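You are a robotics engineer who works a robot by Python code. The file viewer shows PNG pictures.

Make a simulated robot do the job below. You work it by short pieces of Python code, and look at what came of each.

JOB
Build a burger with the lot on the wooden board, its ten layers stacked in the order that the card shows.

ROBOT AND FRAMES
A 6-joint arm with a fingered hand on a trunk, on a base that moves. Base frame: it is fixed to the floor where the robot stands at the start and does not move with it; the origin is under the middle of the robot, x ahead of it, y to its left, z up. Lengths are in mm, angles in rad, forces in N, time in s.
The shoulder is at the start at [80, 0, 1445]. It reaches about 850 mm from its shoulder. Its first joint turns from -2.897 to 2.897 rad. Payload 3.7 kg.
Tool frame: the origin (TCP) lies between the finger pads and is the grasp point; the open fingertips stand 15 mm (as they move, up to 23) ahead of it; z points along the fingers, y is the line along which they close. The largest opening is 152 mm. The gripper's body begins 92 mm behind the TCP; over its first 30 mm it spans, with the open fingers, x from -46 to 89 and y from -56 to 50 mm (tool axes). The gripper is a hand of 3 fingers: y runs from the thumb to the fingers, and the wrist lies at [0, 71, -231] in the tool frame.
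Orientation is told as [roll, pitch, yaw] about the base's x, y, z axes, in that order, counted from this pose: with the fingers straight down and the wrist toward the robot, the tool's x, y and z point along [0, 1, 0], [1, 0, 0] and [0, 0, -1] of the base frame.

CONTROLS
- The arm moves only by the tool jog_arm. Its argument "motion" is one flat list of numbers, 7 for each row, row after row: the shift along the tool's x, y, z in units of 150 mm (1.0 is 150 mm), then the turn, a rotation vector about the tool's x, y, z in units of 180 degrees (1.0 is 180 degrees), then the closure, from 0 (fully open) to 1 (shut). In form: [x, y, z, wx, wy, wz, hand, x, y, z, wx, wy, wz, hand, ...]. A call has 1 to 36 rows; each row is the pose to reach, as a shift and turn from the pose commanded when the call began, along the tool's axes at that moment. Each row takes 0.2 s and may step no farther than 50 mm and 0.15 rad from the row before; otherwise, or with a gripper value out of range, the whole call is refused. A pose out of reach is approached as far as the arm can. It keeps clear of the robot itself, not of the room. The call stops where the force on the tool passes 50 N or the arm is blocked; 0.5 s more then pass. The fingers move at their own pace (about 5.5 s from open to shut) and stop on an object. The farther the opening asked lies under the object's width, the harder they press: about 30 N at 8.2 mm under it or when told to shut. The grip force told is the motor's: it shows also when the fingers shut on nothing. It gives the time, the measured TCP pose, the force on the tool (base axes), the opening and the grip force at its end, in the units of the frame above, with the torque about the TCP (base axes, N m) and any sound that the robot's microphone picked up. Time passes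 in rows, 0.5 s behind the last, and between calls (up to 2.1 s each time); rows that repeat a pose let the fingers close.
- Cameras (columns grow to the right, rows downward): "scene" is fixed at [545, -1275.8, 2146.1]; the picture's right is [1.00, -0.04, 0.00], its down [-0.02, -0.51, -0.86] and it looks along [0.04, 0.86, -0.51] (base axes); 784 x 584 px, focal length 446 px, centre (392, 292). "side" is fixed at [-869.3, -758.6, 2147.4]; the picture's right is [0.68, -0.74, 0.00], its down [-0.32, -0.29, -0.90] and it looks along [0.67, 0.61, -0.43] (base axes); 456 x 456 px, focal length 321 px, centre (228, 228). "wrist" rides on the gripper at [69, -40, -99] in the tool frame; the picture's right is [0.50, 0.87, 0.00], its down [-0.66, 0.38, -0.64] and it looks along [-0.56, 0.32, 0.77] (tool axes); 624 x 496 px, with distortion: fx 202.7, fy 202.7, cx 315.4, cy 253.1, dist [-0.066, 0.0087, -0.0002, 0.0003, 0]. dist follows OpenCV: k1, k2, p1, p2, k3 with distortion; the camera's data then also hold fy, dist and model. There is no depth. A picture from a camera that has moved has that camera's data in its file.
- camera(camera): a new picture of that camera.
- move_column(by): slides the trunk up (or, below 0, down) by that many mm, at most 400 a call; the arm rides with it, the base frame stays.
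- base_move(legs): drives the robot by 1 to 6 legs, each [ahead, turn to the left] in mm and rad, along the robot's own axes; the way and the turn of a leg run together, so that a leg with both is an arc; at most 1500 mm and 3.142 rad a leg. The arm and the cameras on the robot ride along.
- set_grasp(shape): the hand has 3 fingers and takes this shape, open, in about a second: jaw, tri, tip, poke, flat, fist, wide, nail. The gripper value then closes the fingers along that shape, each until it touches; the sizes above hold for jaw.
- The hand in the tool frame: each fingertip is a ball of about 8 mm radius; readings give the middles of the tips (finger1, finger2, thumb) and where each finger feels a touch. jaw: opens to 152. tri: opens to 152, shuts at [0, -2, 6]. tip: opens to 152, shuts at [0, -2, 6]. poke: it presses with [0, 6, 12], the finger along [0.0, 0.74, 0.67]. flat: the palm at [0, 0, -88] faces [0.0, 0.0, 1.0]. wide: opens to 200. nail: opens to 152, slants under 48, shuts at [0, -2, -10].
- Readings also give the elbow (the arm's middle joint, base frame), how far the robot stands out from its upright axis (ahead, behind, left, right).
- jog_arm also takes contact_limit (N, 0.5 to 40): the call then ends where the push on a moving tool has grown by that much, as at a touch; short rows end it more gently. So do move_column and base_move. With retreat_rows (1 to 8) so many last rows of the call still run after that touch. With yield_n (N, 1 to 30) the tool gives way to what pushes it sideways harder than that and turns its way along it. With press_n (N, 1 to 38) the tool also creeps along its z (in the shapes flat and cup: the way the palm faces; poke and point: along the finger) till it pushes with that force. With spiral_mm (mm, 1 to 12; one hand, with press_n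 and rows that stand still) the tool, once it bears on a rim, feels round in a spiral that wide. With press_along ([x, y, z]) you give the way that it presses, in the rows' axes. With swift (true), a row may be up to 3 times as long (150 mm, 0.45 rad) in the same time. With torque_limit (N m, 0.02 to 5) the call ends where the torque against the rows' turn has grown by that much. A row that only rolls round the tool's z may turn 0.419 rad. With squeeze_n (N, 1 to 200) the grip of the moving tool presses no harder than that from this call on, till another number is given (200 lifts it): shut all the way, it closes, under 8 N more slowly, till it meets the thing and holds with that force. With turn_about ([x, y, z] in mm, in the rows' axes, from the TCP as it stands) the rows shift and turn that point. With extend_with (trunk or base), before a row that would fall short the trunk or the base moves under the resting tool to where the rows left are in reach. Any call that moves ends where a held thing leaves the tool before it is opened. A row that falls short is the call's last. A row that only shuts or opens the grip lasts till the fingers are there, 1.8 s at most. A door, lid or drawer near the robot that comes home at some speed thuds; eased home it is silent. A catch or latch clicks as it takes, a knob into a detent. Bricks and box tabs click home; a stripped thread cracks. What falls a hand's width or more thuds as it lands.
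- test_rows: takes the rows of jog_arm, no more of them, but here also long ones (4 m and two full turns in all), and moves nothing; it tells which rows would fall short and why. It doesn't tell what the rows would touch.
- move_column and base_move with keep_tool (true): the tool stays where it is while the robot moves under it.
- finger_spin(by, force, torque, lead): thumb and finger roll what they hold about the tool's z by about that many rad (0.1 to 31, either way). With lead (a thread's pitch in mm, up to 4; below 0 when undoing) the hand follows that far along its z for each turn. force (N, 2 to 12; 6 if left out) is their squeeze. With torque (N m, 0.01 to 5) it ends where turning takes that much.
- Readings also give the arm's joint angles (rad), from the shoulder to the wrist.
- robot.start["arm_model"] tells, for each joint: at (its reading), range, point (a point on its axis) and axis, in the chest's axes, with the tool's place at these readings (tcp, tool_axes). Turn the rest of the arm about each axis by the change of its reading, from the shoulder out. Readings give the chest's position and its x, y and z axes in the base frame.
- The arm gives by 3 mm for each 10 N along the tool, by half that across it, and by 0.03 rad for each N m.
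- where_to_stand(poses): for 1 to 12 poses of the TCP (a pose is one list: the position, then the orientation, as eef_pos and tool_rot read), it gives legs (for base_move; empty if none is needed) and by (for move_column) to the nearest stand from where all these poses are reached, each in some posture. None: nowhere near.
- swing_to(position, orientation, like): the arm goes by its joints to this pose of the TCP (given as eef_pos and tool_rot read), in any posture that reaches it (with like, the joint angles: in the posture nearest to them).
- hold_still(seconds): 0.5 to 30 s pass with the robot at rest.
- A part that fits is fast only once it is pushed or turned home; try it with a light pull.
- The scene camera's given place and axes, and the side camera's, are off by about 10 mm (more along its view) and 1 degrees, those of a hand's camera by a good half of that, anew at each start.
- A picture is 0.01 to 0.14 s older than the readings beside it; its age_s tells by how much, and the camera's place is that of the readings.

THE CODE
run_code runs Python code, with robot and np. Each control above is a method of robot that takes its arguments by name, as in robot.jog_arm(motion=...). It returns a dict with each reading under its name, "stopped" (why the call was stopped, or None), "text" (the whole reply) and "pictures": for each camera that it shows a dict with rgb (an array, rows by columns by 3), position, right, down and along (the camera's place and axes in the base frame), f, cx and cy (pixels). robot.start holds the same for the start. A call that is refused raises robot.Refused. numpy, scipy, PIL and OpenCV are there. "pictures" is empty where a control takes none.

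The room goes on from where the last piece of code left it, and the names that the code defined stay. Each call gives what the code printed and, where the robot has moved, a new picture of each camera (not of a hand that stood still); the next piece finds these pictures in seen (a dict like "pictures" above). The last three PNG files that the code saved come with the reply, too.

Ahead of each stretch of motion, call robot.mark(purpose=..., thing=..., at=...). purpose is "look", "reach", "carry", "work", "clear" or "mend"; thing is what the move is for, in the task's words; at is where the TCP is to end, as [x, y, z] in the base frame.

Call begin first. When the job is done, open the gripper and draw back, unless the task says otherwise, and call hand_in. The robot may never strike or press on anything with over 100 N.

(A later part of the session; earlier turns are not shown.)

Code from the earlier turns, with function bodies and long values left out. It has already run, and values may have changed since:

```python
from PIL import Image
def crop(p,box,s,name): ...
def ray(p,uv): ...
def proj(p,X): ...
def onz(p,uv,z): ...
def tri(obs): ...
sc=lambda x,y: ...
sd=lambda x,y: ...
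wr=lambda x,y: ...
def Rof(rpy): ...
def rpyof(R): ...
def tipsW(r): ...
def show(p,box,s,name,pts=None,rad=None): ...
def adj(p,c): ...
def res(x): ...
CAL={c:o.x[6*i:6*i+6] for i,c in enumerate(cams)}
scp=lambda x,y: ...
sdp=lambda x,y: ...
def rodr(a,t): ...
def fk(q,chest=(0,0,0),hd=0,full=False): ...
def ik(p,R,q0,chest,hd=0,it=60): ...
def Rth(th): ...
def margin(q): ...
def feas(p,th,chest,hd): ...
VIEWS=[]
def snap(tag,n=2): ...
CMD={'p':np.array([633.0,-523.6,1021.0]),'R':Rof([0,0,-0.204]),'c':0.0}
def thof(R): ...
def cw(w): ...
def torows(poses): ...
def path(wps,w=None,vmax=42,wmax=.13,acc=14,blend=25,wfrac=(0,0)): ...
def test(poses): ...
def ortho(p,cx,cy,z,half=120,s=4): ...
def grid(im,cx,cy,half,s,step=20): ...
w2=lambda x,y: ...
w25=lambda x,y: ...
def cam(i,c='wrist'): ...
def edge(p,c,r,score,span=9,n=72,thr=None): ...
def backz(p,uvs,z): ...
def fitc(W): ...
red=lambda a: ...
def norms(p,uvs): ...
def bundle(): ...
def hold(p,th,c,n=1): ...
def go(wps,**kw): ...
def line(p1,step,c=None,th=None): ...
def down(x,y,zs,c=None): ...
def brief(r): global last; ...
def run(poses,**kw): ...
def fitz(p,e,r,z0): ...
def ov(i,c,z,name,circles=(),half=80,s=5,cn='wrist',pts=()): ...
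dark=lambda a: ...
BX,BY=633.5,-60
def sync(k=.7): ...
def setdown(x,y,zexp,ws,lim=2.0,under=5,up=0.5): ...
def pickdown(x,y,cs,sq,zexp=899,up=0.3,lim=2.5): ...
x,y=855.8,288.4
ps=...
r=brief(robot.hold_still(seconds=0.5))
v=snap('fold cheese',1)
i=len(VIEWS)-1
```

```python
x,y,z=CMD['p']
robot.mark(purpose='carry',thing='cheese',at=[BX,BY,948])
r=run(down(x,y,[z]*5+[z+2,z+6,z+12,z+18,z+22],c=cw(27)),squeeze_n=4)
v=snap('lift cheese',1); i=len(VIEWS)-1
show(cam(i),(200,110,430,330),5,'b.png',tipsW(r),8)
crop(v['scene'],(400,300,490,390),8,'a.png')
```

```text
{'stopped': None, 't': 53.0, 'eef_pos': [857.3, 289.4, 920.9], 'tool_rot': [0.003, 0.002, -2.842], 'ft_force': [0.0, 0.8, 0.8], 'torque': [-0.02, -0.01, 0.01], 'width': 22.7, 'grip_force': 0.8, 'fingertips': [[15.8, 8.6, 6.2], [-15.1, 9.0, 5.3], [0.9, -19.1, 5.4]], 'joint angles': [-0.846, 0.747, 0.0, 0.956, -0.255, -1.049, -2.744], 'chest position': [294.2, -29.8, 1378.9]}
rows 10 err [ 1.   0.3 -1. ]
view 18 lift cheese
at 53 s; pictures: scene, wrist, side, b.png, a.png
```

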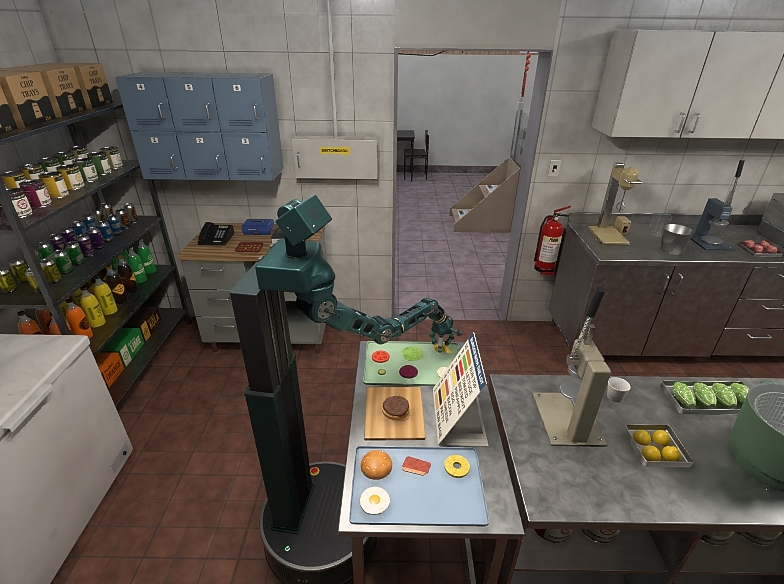

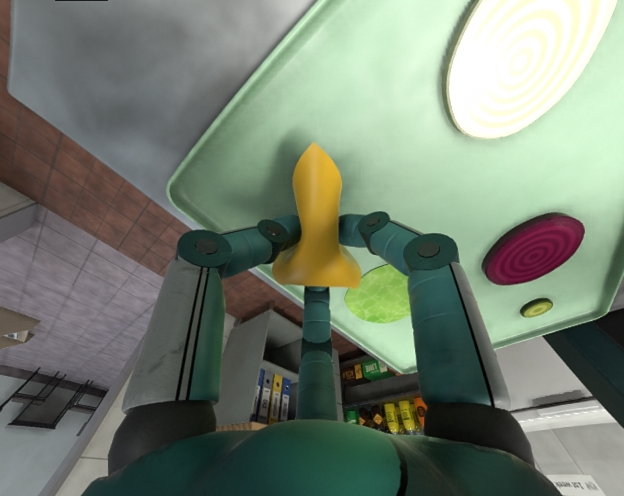

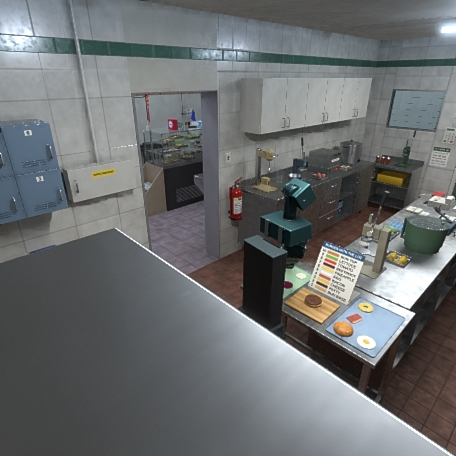

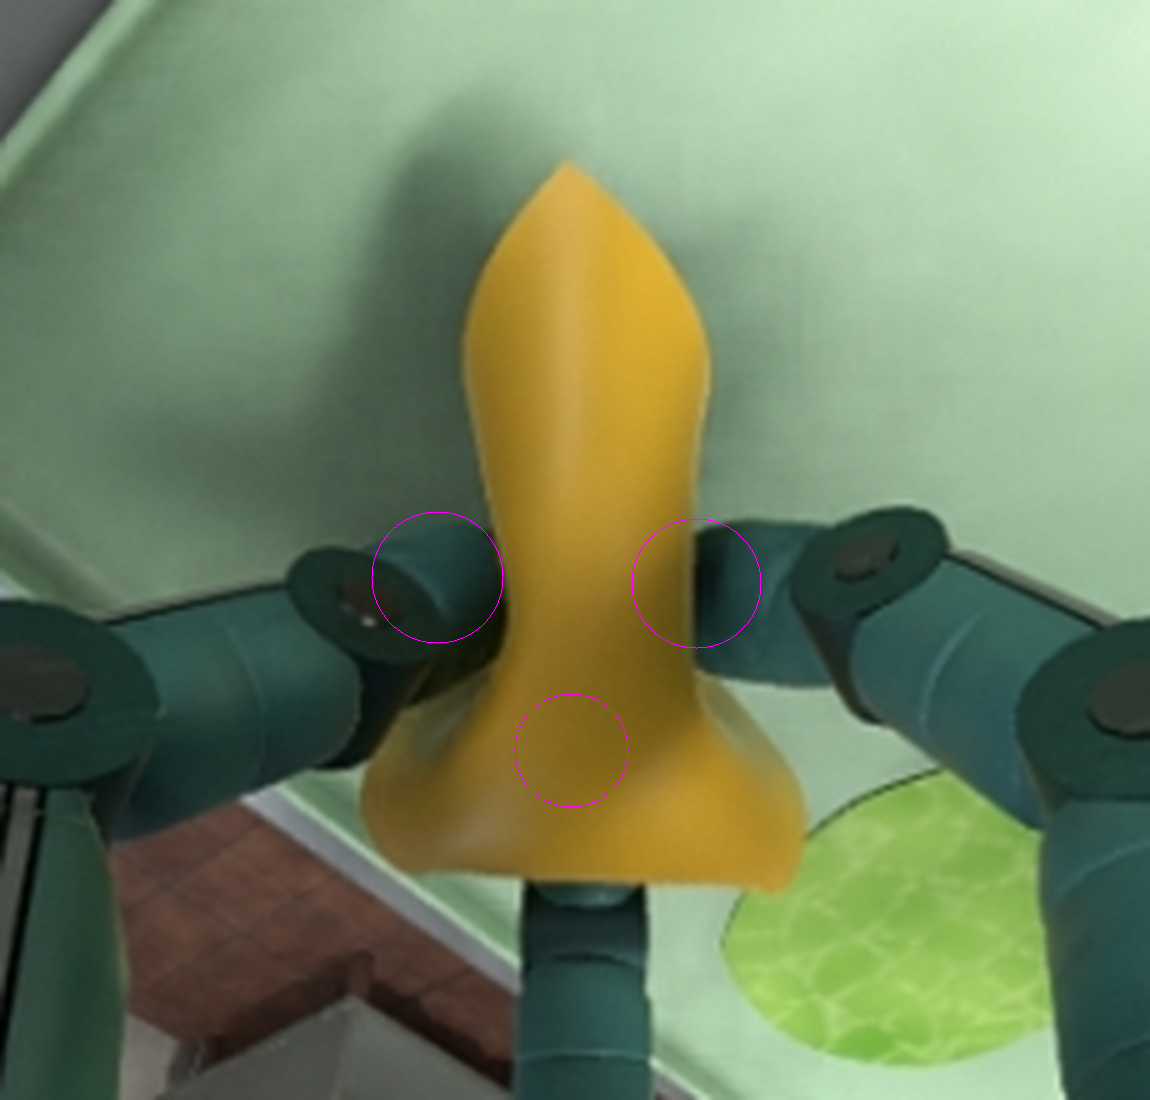

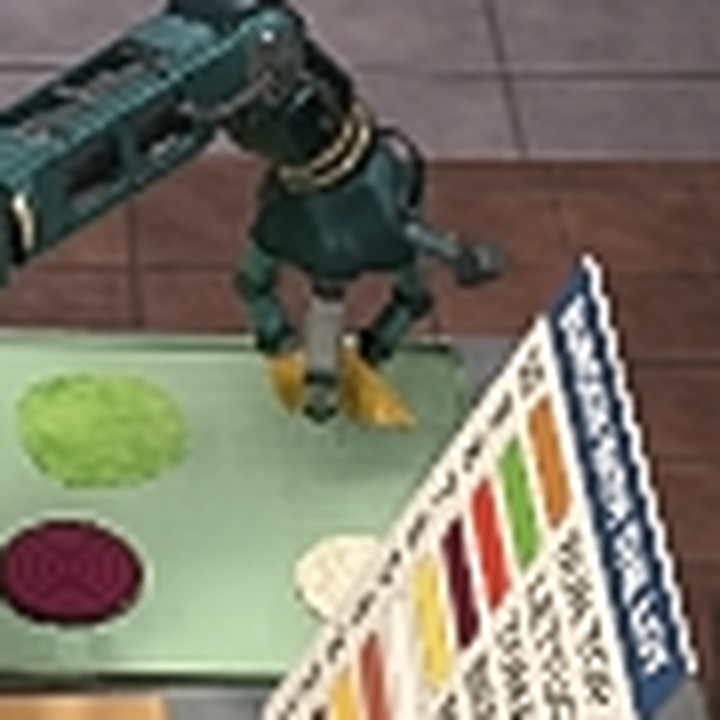

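```python
r=go([[852,285,960,15],[690,150,968,-6],[635,-40,968,-34],[635,-52,957,-35]],blend=[20,110,10],vmax=34,acc=9)
v=snap('cheese over stack',1); i=len(VIEWS)-1
ov(i,(BX,BY),929,'a.png',[(BX,BY,48)],pts=tipsW(r));
crop(v['scene'],(350,350,440,440),8,'b.png')
```

```text
{'stopped': None, 't': 57.3, 'eef_pos': [635.7, -53.0, 956.6], 'tool_rot': [-0.003, 0.002, 2.535], 'ft_force': [-0.8, -1.0, 0.2], 'torque': [-0.01, 0.0, 0.04], 'width': 22.7, 'grip_force': 0.2, 'fingertips': [[17.3, 9.9, 5.7], [-15.1, 9.0, 5.3], [-0.1, -18.3, 5.6]], 'joint angles': [-0.356, -0.127, 0.0, 2.442, -0.464, -1.745, -2.599], 'chest position': [294.0, -30.0, 1378.9]}
rows 19 err [ 0.7 -1.  -0.4]
view 19 cheese over stack
at 58 s; pictures: scene, wrist, side, a.png, b.png
```

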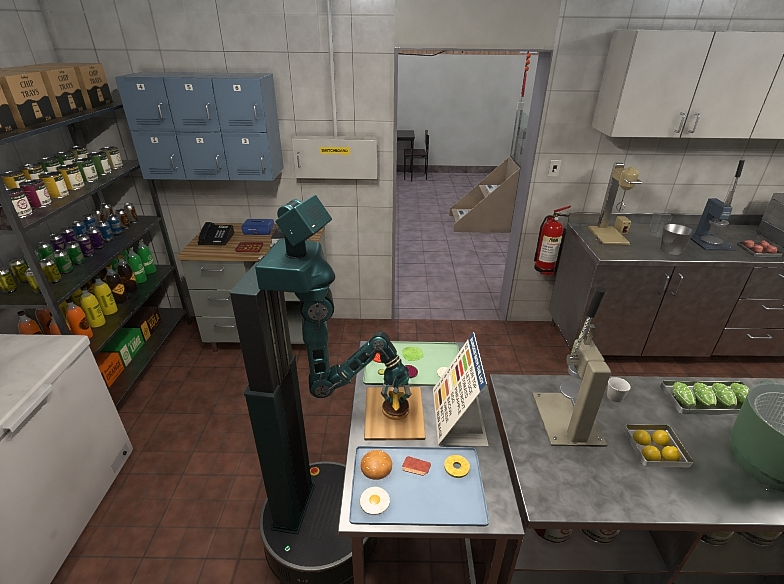

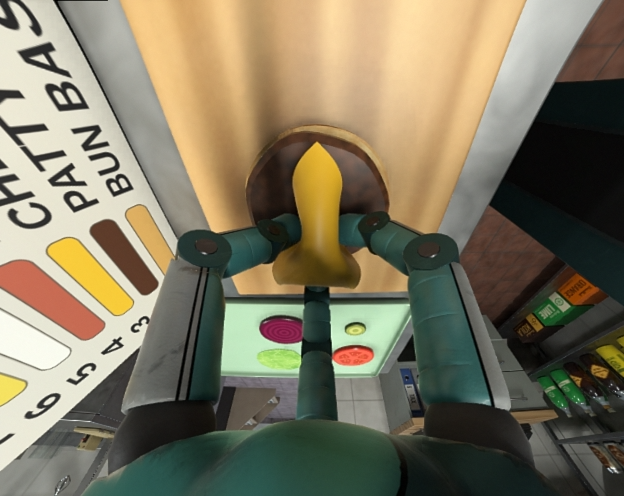

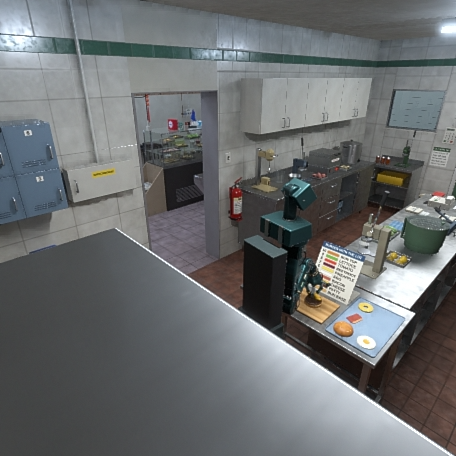

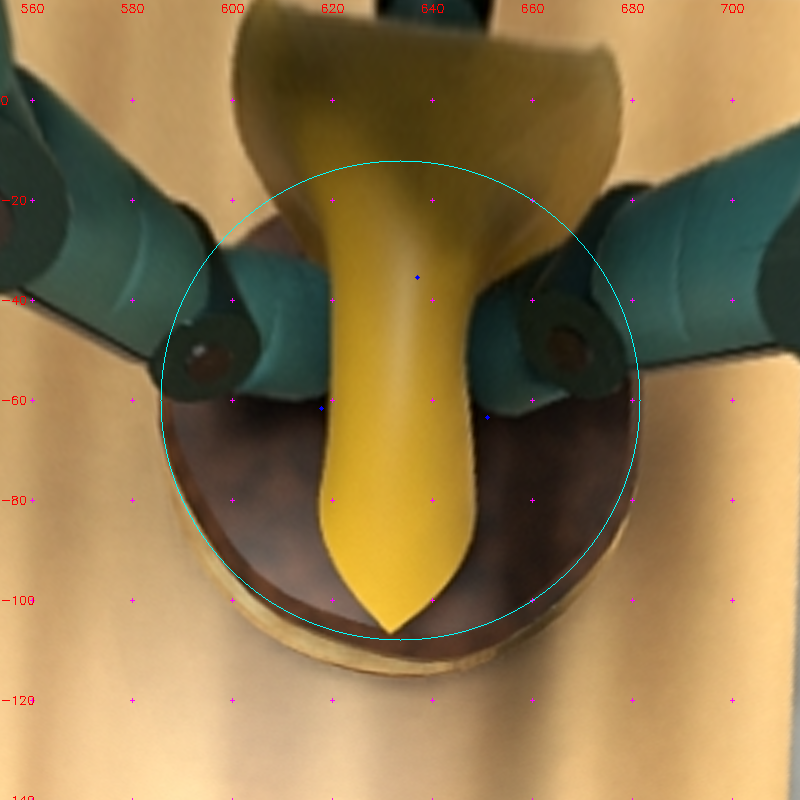

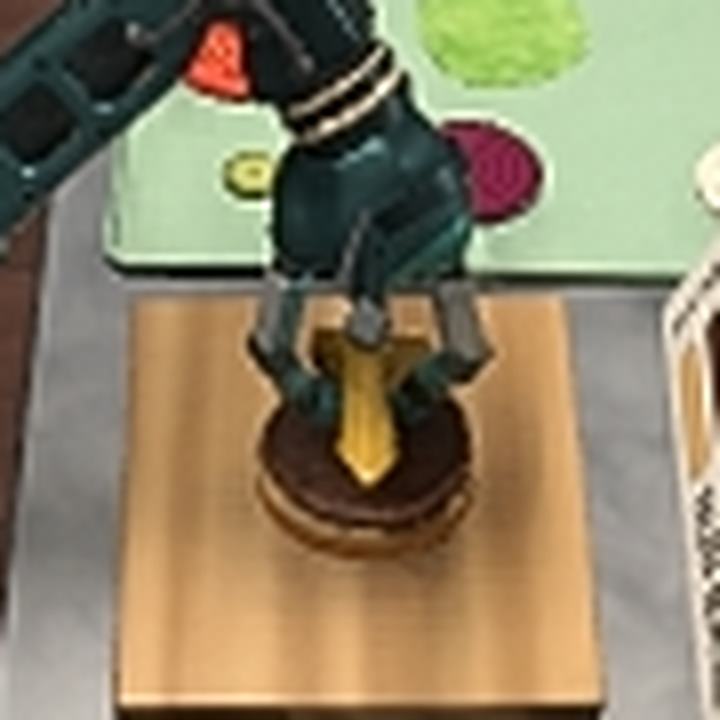

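```python
r=setdown(635,-52.5,946.5,[55,80,102],lim=2.0,up=3)
v=snap('cheese released',1); i=len(VIEWS)-1
ov(i,(BX,BY),935,'a.png',[(BX,BY,48)],pts=tipsW(r));
crop(v['scene'],(350,350,440,440),8,'b.png')
```

```text
{'stopped': None, 't': 61.5, 'eef_pos': [635.2, -54.0, 948.0], 'tool_rot': [-0.001, 0.002, 2.535], 'ft_force': [0.1, 0.1, -0.8], 'torque': [0.03, -0.03, 0.03], 'width': 100.2, 'grip_force': 0.0, 'fingertips': [[50.8, 29.1, 5.8], [-51.2, 29.1, 6.5], [-0.5, -59.1, 5.6]], 'joint angles': [-0.358, -0.148, 0.0, 2.419, -0.463, -1.707, -2.578], 'a touch in row 8; it went on from row 9': '', 'chest position': [294.0, -29.9, 1378.9]}
rows 11 err [ 0.2  -1.5   4.78]
view 20 cheese released
at 62 s; pictures: scene, wrist, side, a.png, b.png
```

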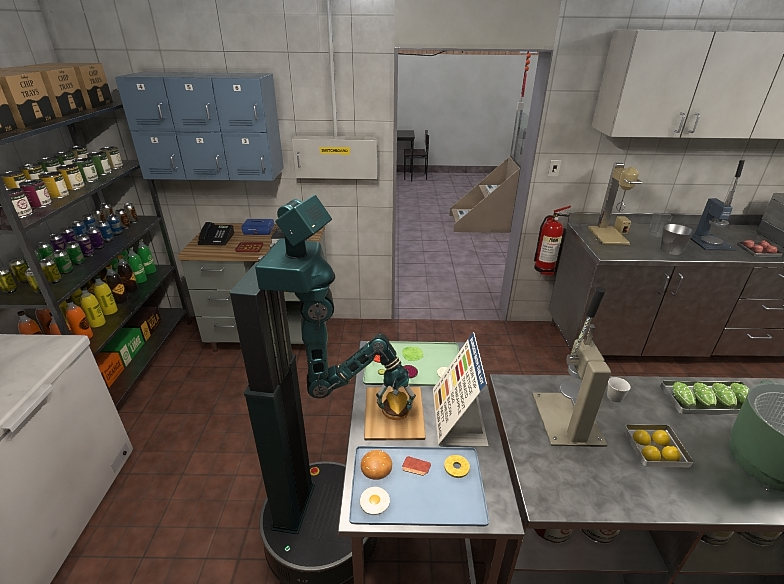

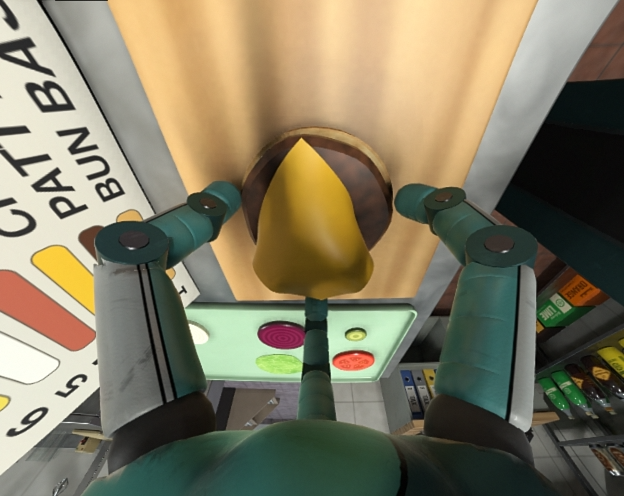

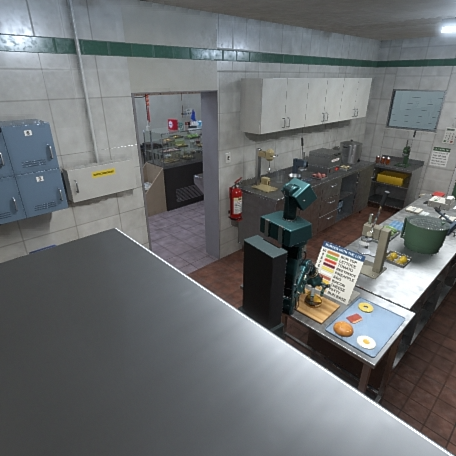

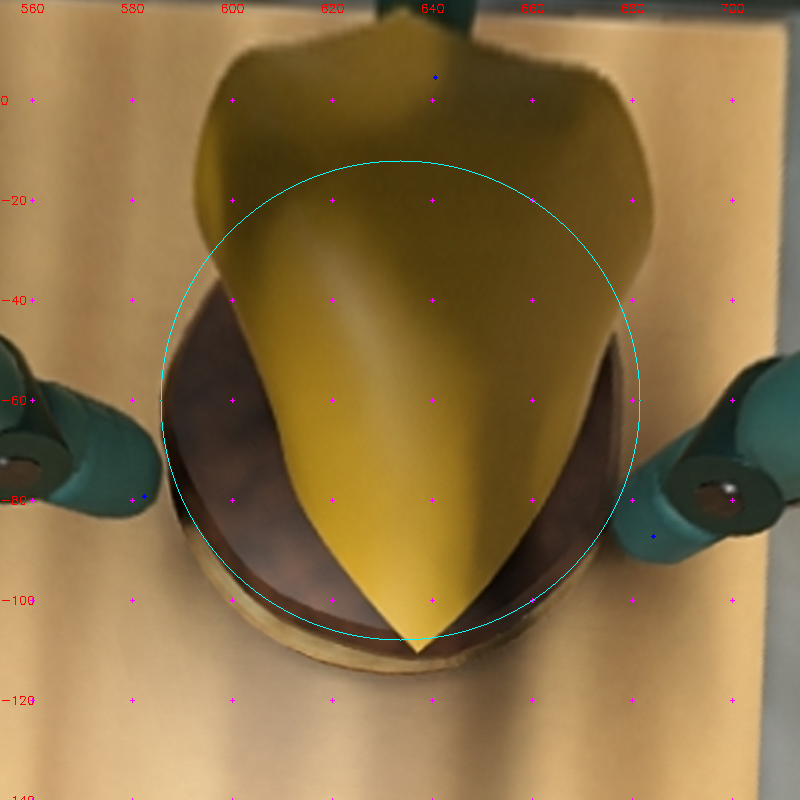

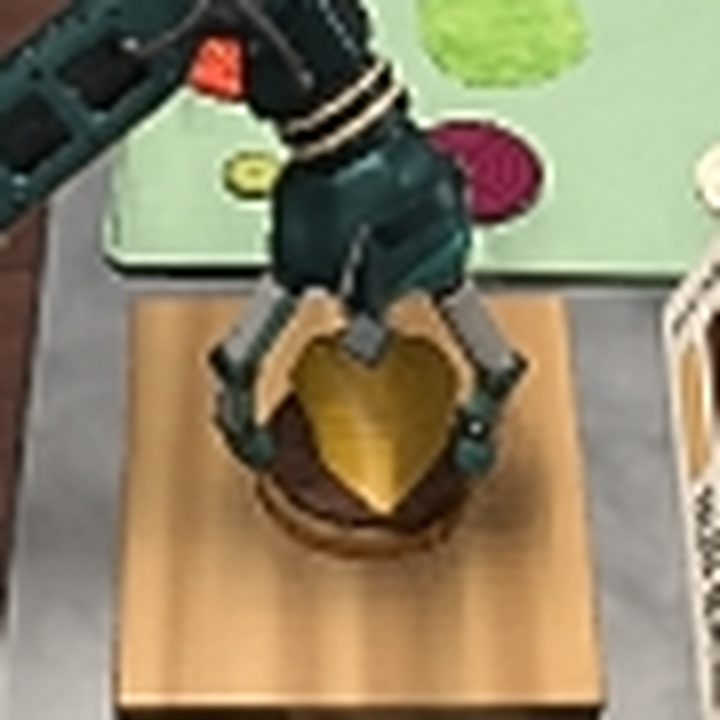

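```python
def avgpic(c,n=5):
    ps=[robot.camera(camera=c)['pictures'][c] for i in range(n)]
    p=dict(ps[-1]); p['rgb']=np.mean([np.asarray(a['rgb'],float) for a in ps],0).round().astype(np.uint8); return adj(p,CAL[c])
def gam(p,g=.65): return dict(p,rgb=(255*(np.asarray(p['rgb'])/255)**g).astype(np.uint8))
pw,pc,pd=avgpic('wrist',3),avgpic('scene'),avgpic('side')
show(gam(pw),(200,110,430,340),5,'a.png',tipsW(last),8)
show(gam(pc),(365,375,430,430),14,'b.png',tipsW(last),8)
show(gam(pd),(290,265,350,325),14,'c.png',tipsW(last),8)
```

```text
at 62 s; pictures: a.png, b.png, c.png
```

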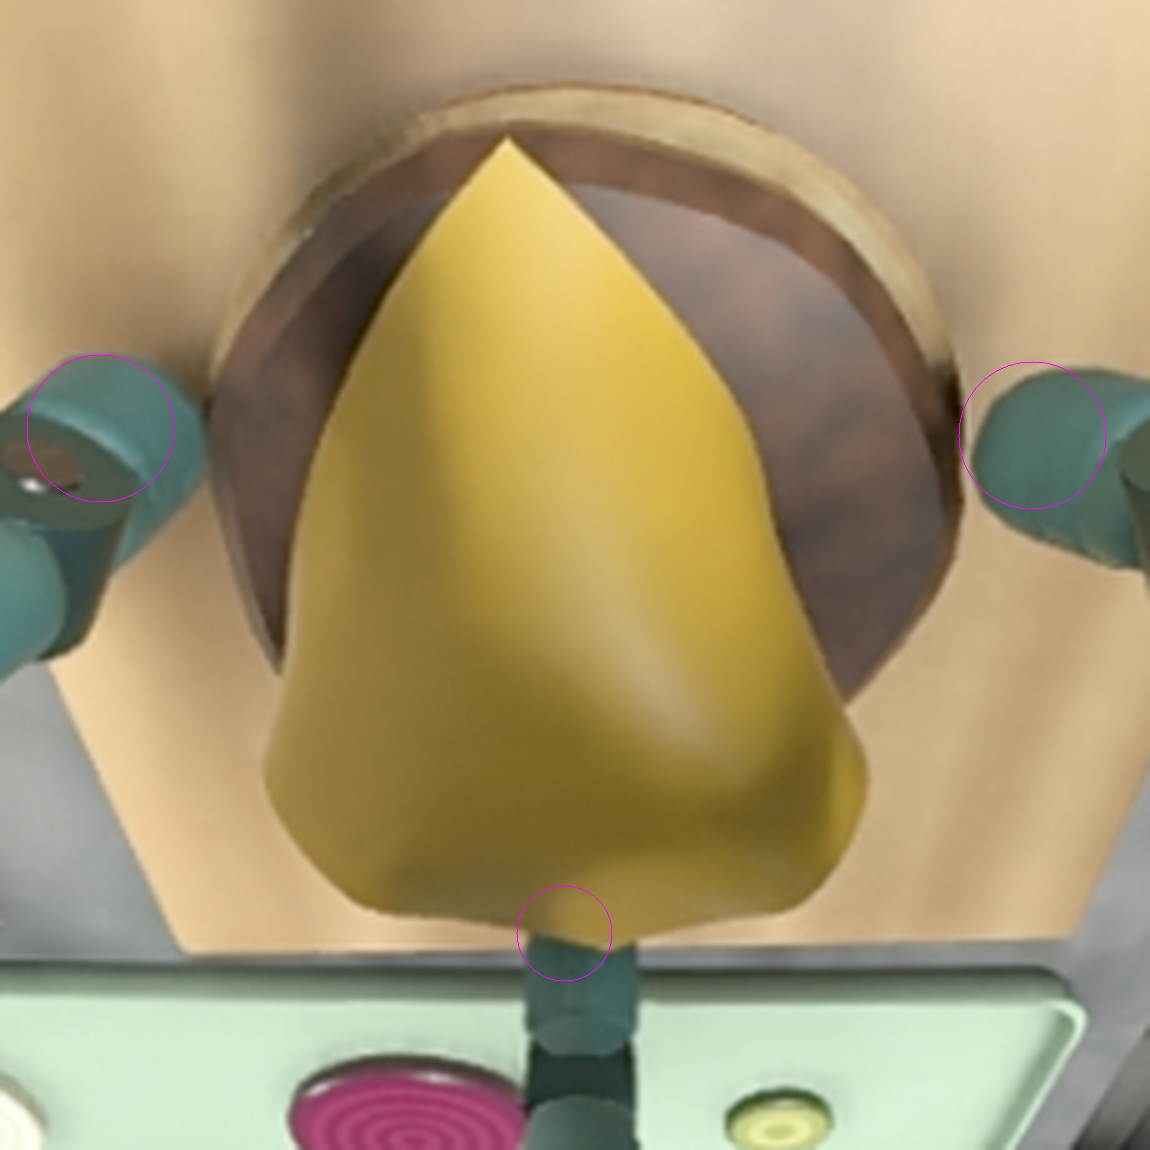

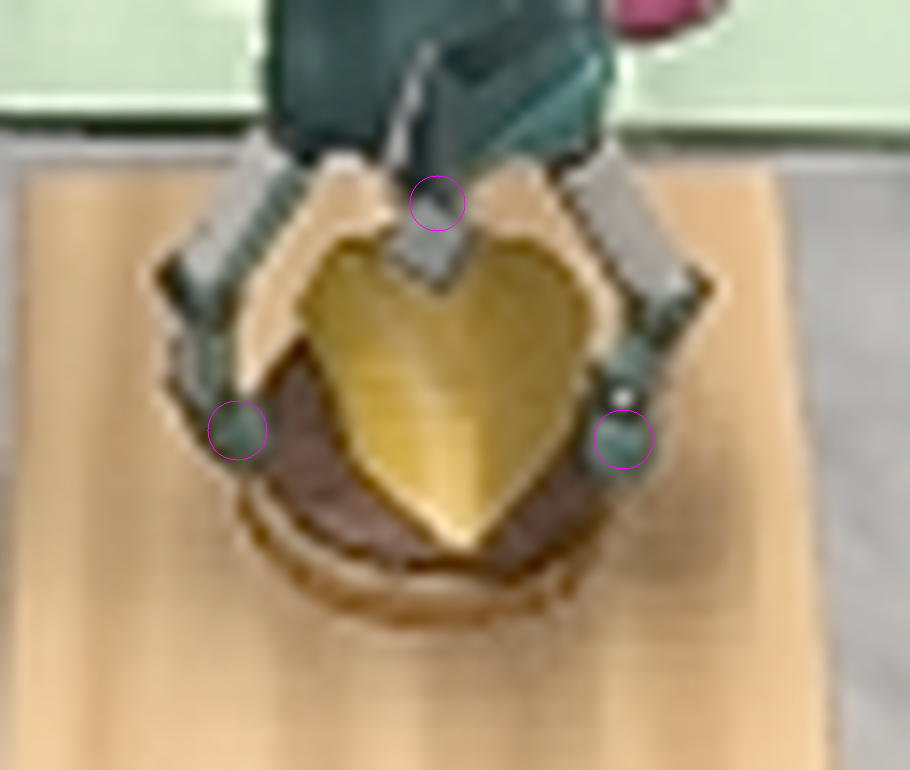

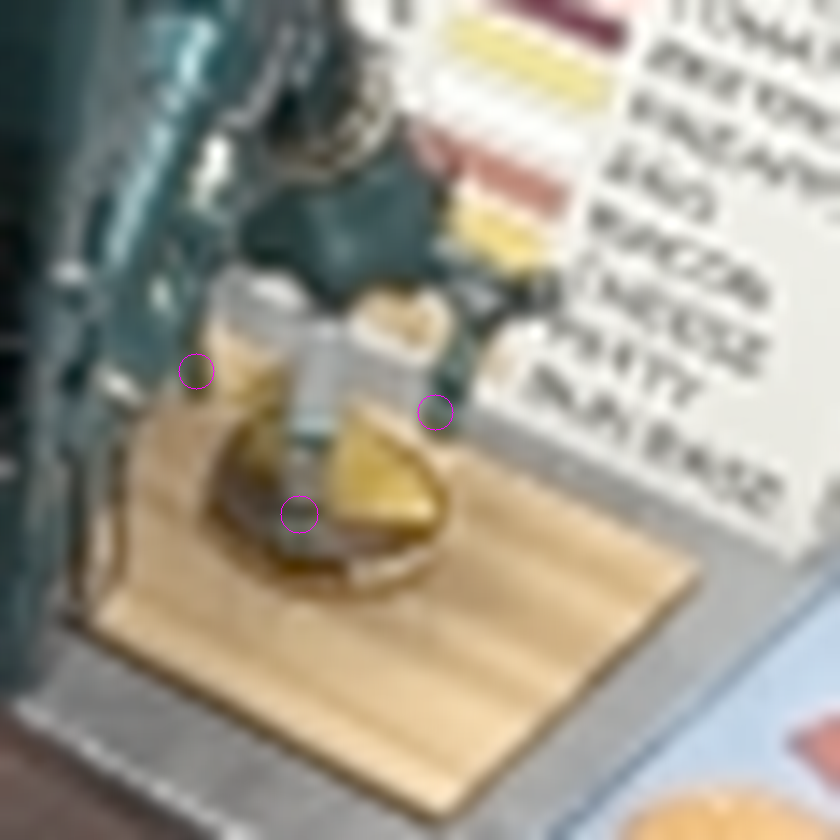

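```python
a5=lambda x,y:(200+x/5-.5,110+y/5-.5); b14=lambda x,y:(365+x/14-.5,375+y/14-.5); c14=lambda x,y:(290+x/14-.5,265+y/14-.5)
print('near',tri([(pw,a5(508,137)),(pc,b14(462,550))]),tri([(pw,a5(508,137)),(pd,c14(432,520))]))
for z in (940,950,960,970,980): print(z,'far',onz(pw,a5(615,950),z),(proj(pd,onz(pw,a5(615,950),z))+.5-[290,265])*14,'near',onz(pw,a5(508,137),z))
print(tri([(pw,a5(265,765)),(pc,b14(592,300))]),tri([(pw,a5(868,775)),(pc,b14(298,305))]))
r=brief(robot.hold_still(seconds=2))
p2=avgpic('wrist',2)
Image.fromarray(np.hstack([np.asarray(q['rgb'])[110:340,200:430] for q in (VIEWS[20]['wrist'],pw,p2)])).resize((1725,575),Image.LANCZOS).save('a.png')
```

```text
near (array([ 638.86, -109.25,  926.74]), [1.3, 1.3]) (array([ 638.26, -110.73,  924.48]), [1.9, 1.9])
940 far [632.51  11.72 940.  ] [172.61 375.83] near [ 636.48 -111.52  940.  ]
950 far [632.08  -1.65 950.  ] [201.1  370.21] near [ 635.68 -113.21  950.  ]
960 far [631.65 -15.01 960.  ] [229.95 364.52] near [ 634.87 -114.9   960.  ]
970 far [631.23 -28.38 970.  ] [259.19 358.75] near [ 634.07 -116.6   970.  ]
980 far [630.8  -41.75 980.  ] [288.81 352.91] near [ 633.27 -118.29  980.  ]
(array([679.9 , -35.34, 941.76]), [0.5, 0.5]) (array([599.48, -43.48, 954.5 ]), [1.9, 1.9])
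{'stopped': None, 't': 63.6, 'eef_pos': [635.2, -54.0, 948.0], 'tool_rot': [-0.001, 0.002, 2.535], 'ft_force': [0.0, -0.8, 0.2], 'mean force': [0.13, 0.12, -0.03], 'torque': [0.0, 0.02, 0.03], 'width': 100.3, 'grip_force': 0.3, 'fingertips': [[50.8, 29.1, 5.8], [-51.2, 29.1, 6.5], [-0.5, -59.1, 5.6]], 'joint angles': [-0.358, -0.148, 0.0, 2.419, -0.463, -1.707, -2.58], 'chest position': [294.0, -29.9, 1378.9]}
at 64 s; pictures: scene, wrist, side, a.png
```

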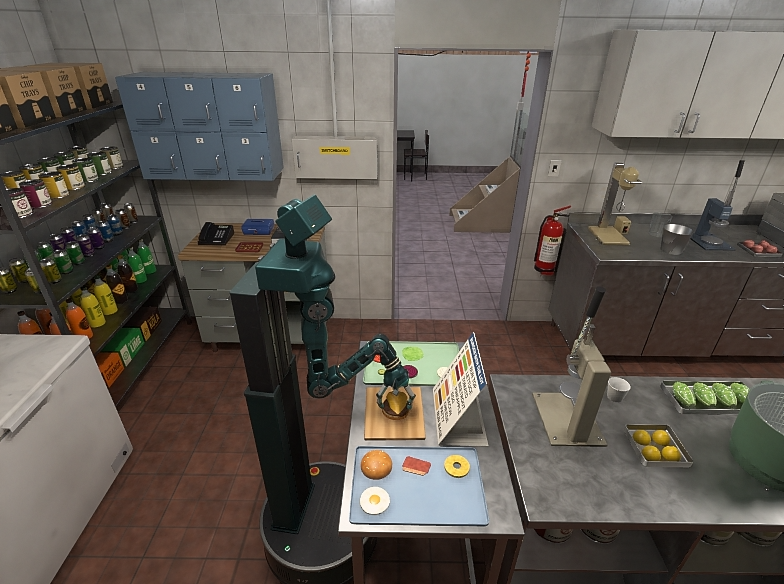

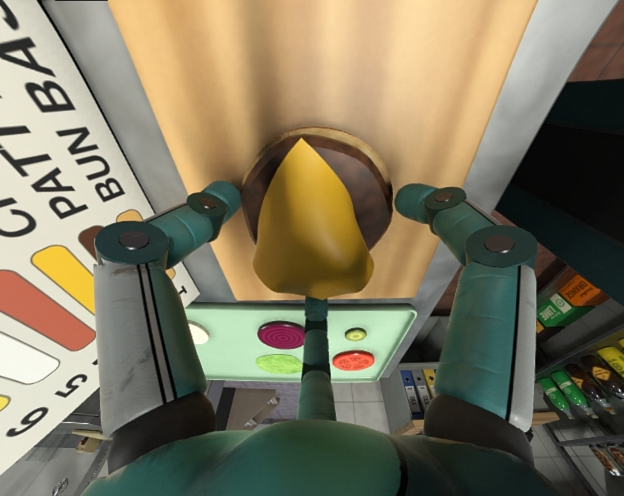

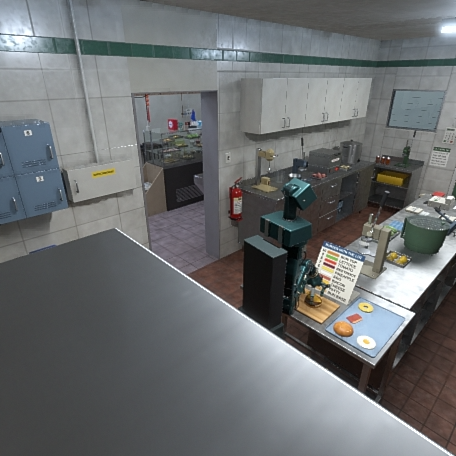

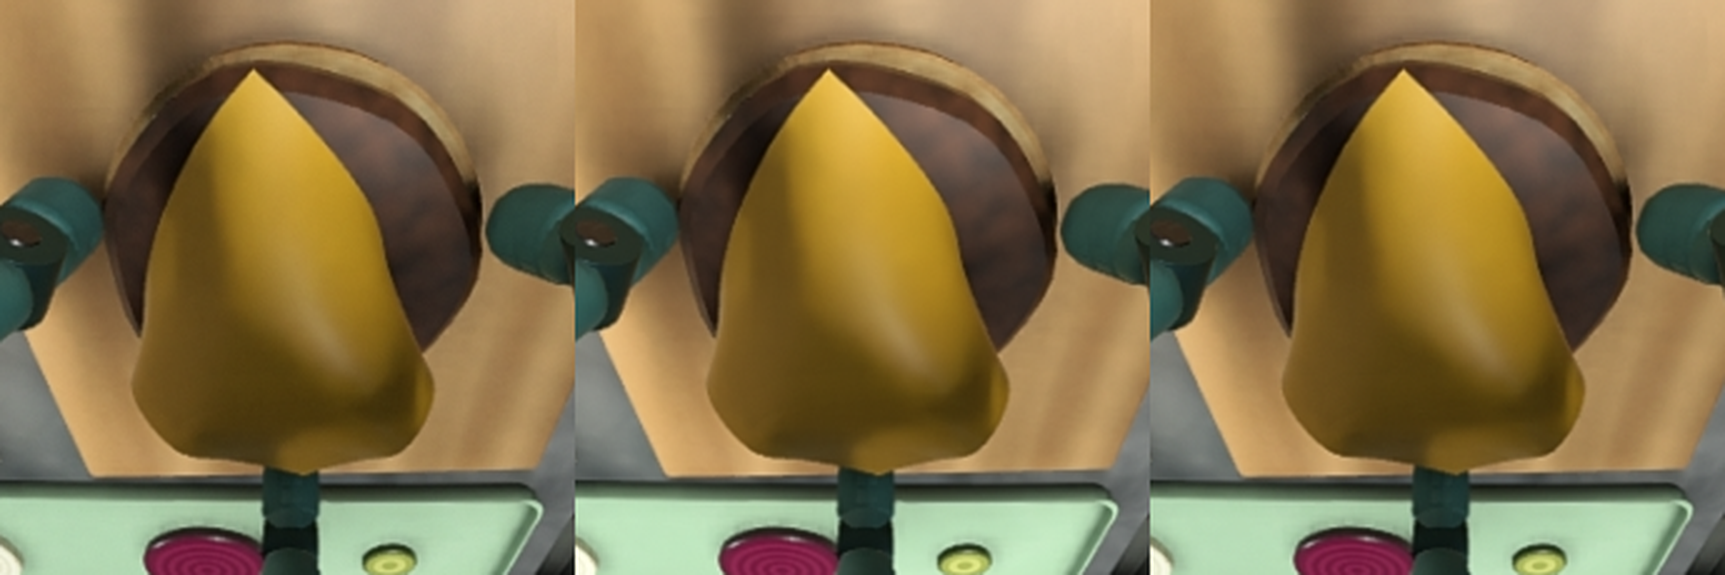

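```python
robot.mark(purpose='mend',thing='cheese',at=[633.5,-34,948])
tgt=[633.5,-34,947.8]
ps=path([[*tgt,-28]],acc=7)+hold(tgt,-28,cw(70))+hold(tgt,-28,cw(44))
r=run(ps,squeeze_n=4)
pw,pc,pd=avgpic('wrist',1),avgpic('scene',3),avgpic('side',3); pw=avgpic('wrist',1)
def three():
    show(gam(pw),(200,100,430,340),4,'a.png',tipsW(last),8)
    Image.fromarray(np.hstack([np.array(Image.fromarray(gam(pc)['rgb']).crop((365,365,430,430)).resize((780,780),Image.LANCZOS)),np.array(Image.fromarray(gam(pd)['rgb']).crop((285,260,350,325)).resize((780,780),Image.LANCZOS))])).save('b.png')
three()
```

```text
{'stopped': 'stopped in row 7: the held thing left the tool; the commanded pose is now the measured one', 't': 66.9, 'eef_pos': [633.5, -33.2, 948.6], 'tool_rot': [-0.001, 0.002, 2.652], 'ft_force': [-0.5, -0.2, 0.1], 'mean force': [-0.36, -0.05, -0.07], 'torque': [0.0, 0.01, -0.02], 'width': 45.2, 'grip_force': 0.0, 'fingertips': [[23.4, 13.6, 5.5], [-24.3, 13.7, 5.5], [0.3, -29.1, 4.5]], 'joint angles': [-0.433, -0.159, 0.0, 2.428, -0.443, -1.691, -2.608], 'chest position': [294.0, -29.9, 1378.9]}
rows 7 err [0.  0.8 0.8]
at 67 s; pictures: scene, wrist, side, a.png, b.png
```

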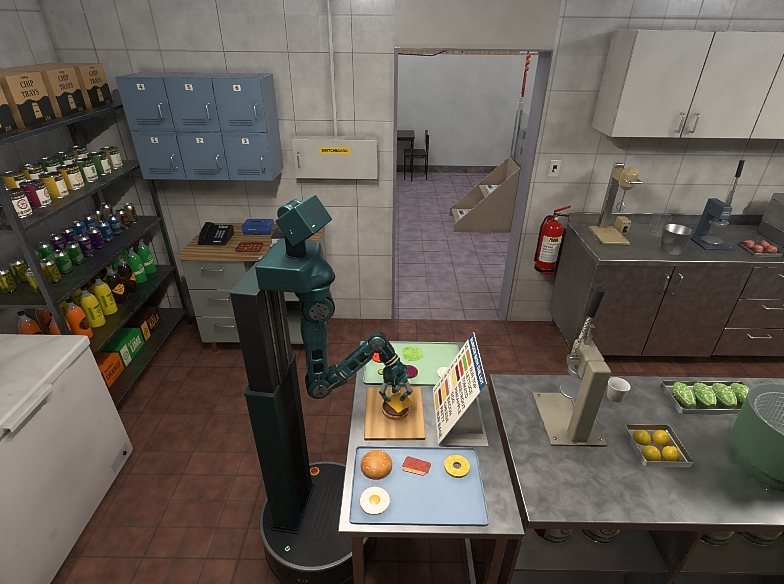

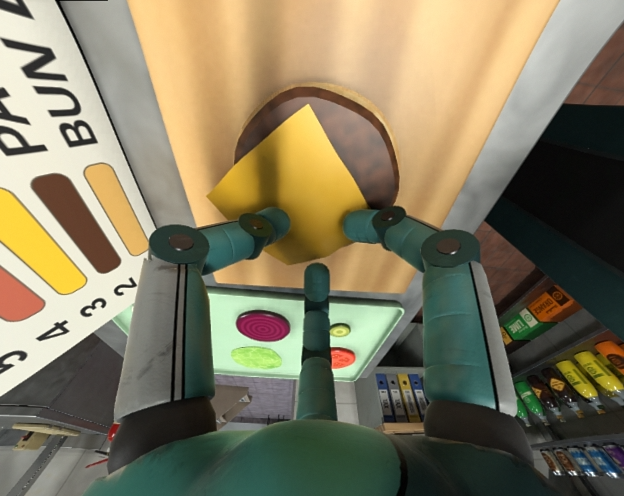

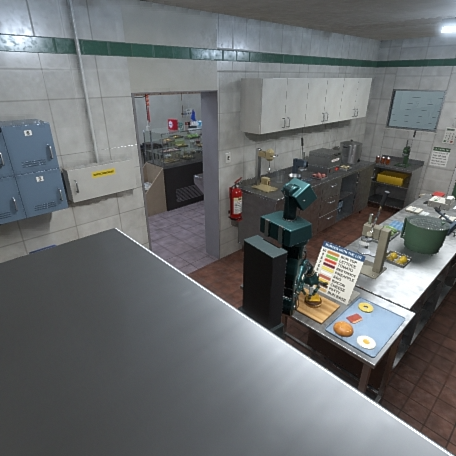

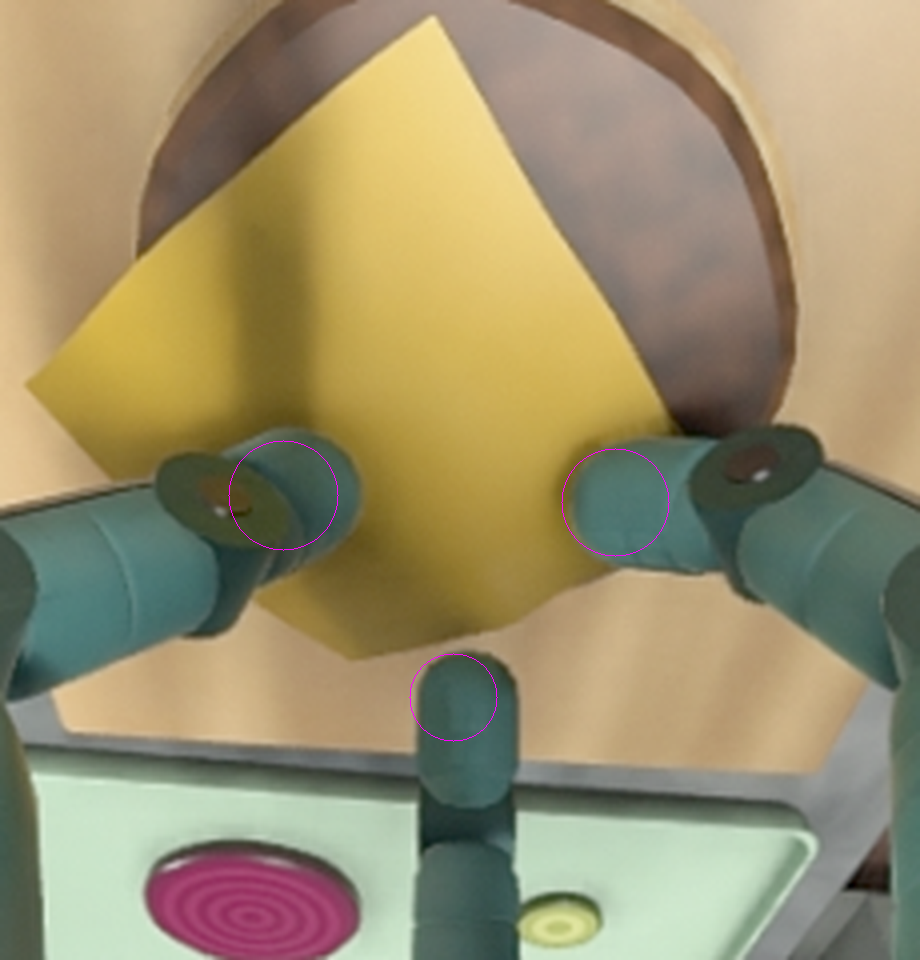

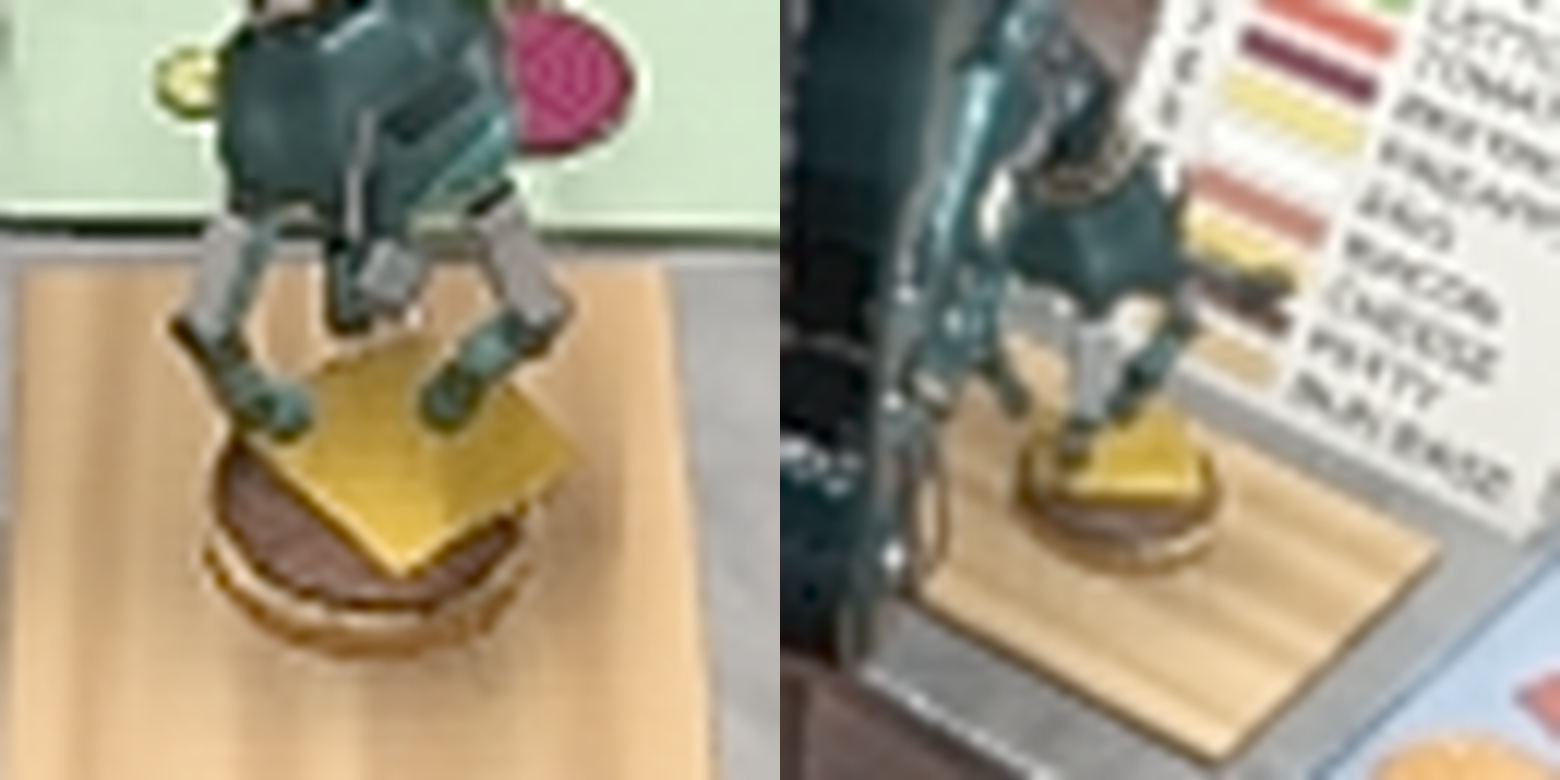

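```python
v=snap('cheese flat',2); i=len(VIEWS)-1
ov(i,(BX+5,BY+15),932,'a.png',[(BX,BY,46)],pts=tipsW(last),half=85,s=6);
ov(i,(BX+5,BY+15),932,'b.png',[(BX,BY,46)],pts=tipsW(last),half=85,s=6,cn='scene');
print(tipsW(last))
```

```text
view 21 cheese flat
[[610.51 -47.46 943.05]
 [632.85  -5.31 943.1 ]
 [659.05 -47.15 944.16]]
at 67 s; pictures: a.png, b.png
```

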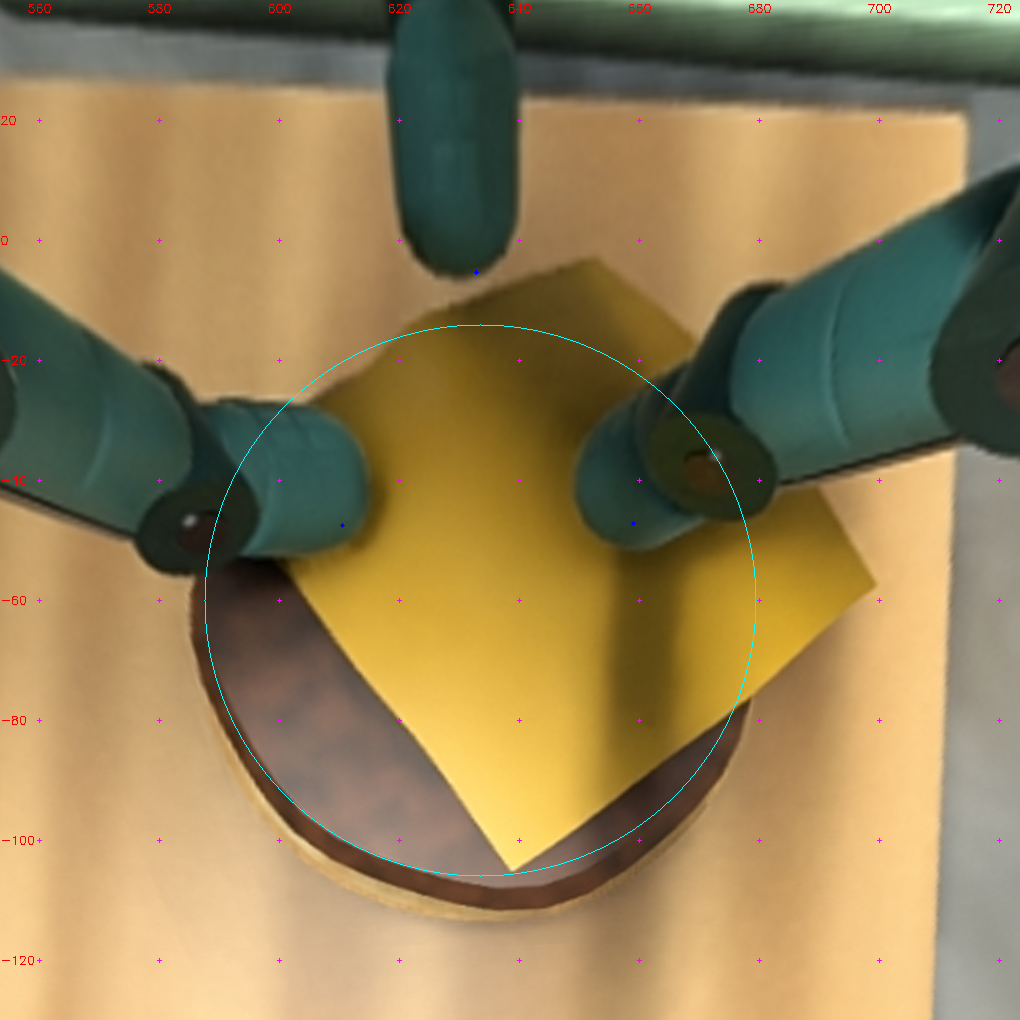

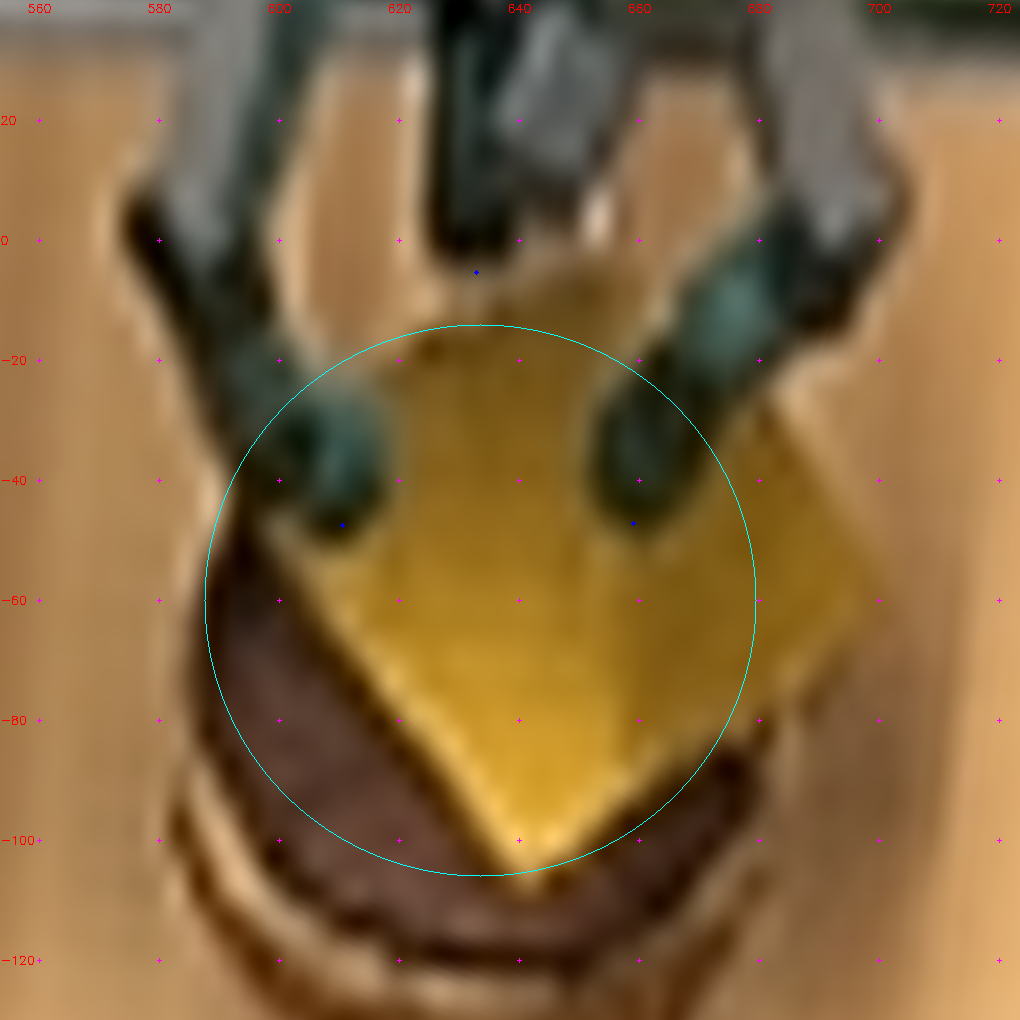

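```python
p0=CMD['p'].copy(); d=np.array([-12.5,-11.5,0])
robot.mark(purpose='mend',thing='cheese',at=list(p0+d))
ps=[(p0,CMD['R'],CMD['c'])]*3+[(p0+d*k,CMD['R'],CMD['c']) for k in (.1,.28,.46,.64,.82,1)]
r=run(ps,press_n=1.5)
v=snap('cheese dragged',2); i=len(VIEWS)-1
ov(i,(BX,BY+5),932,'a.png',[(BX,BY,46)],pts=tipsW(last),half=85,s=6);
ov(i,(BX,BY+5),932,'b.png',[(BX,BY,46)],pts=tipsW(last),half=85,s=4,cn='scene');
```

```text
{'stopped': None, 't': 69.1, 'eef_pos': [620.7, -44.1, 946.0], 'tool_rot': [-0.001, 0.002, 2.652], 'ft_force': [0.4, 0.2, 1.2], 'torque': [0.02, 0.0, 0.0], 'width': 42.5, 'grip_force': 0.2, 'fingertips': [[25.6, 15.3, 6.2], [-25.6, 15.5, 5.6], [0.2, -30.0, 5.9]], 'joint angles': [-0.387, -0.206, 0.0, 2.464, -0.417, -1.667, -2.634], 'chest position': [293.9, -29.9, 1378.8]}
rows 9 err [-0.3  0.6 -2.6]
view 22 cheese dragged
at 69 s; pictures: scene, wrist, side, a.png, b.png
```

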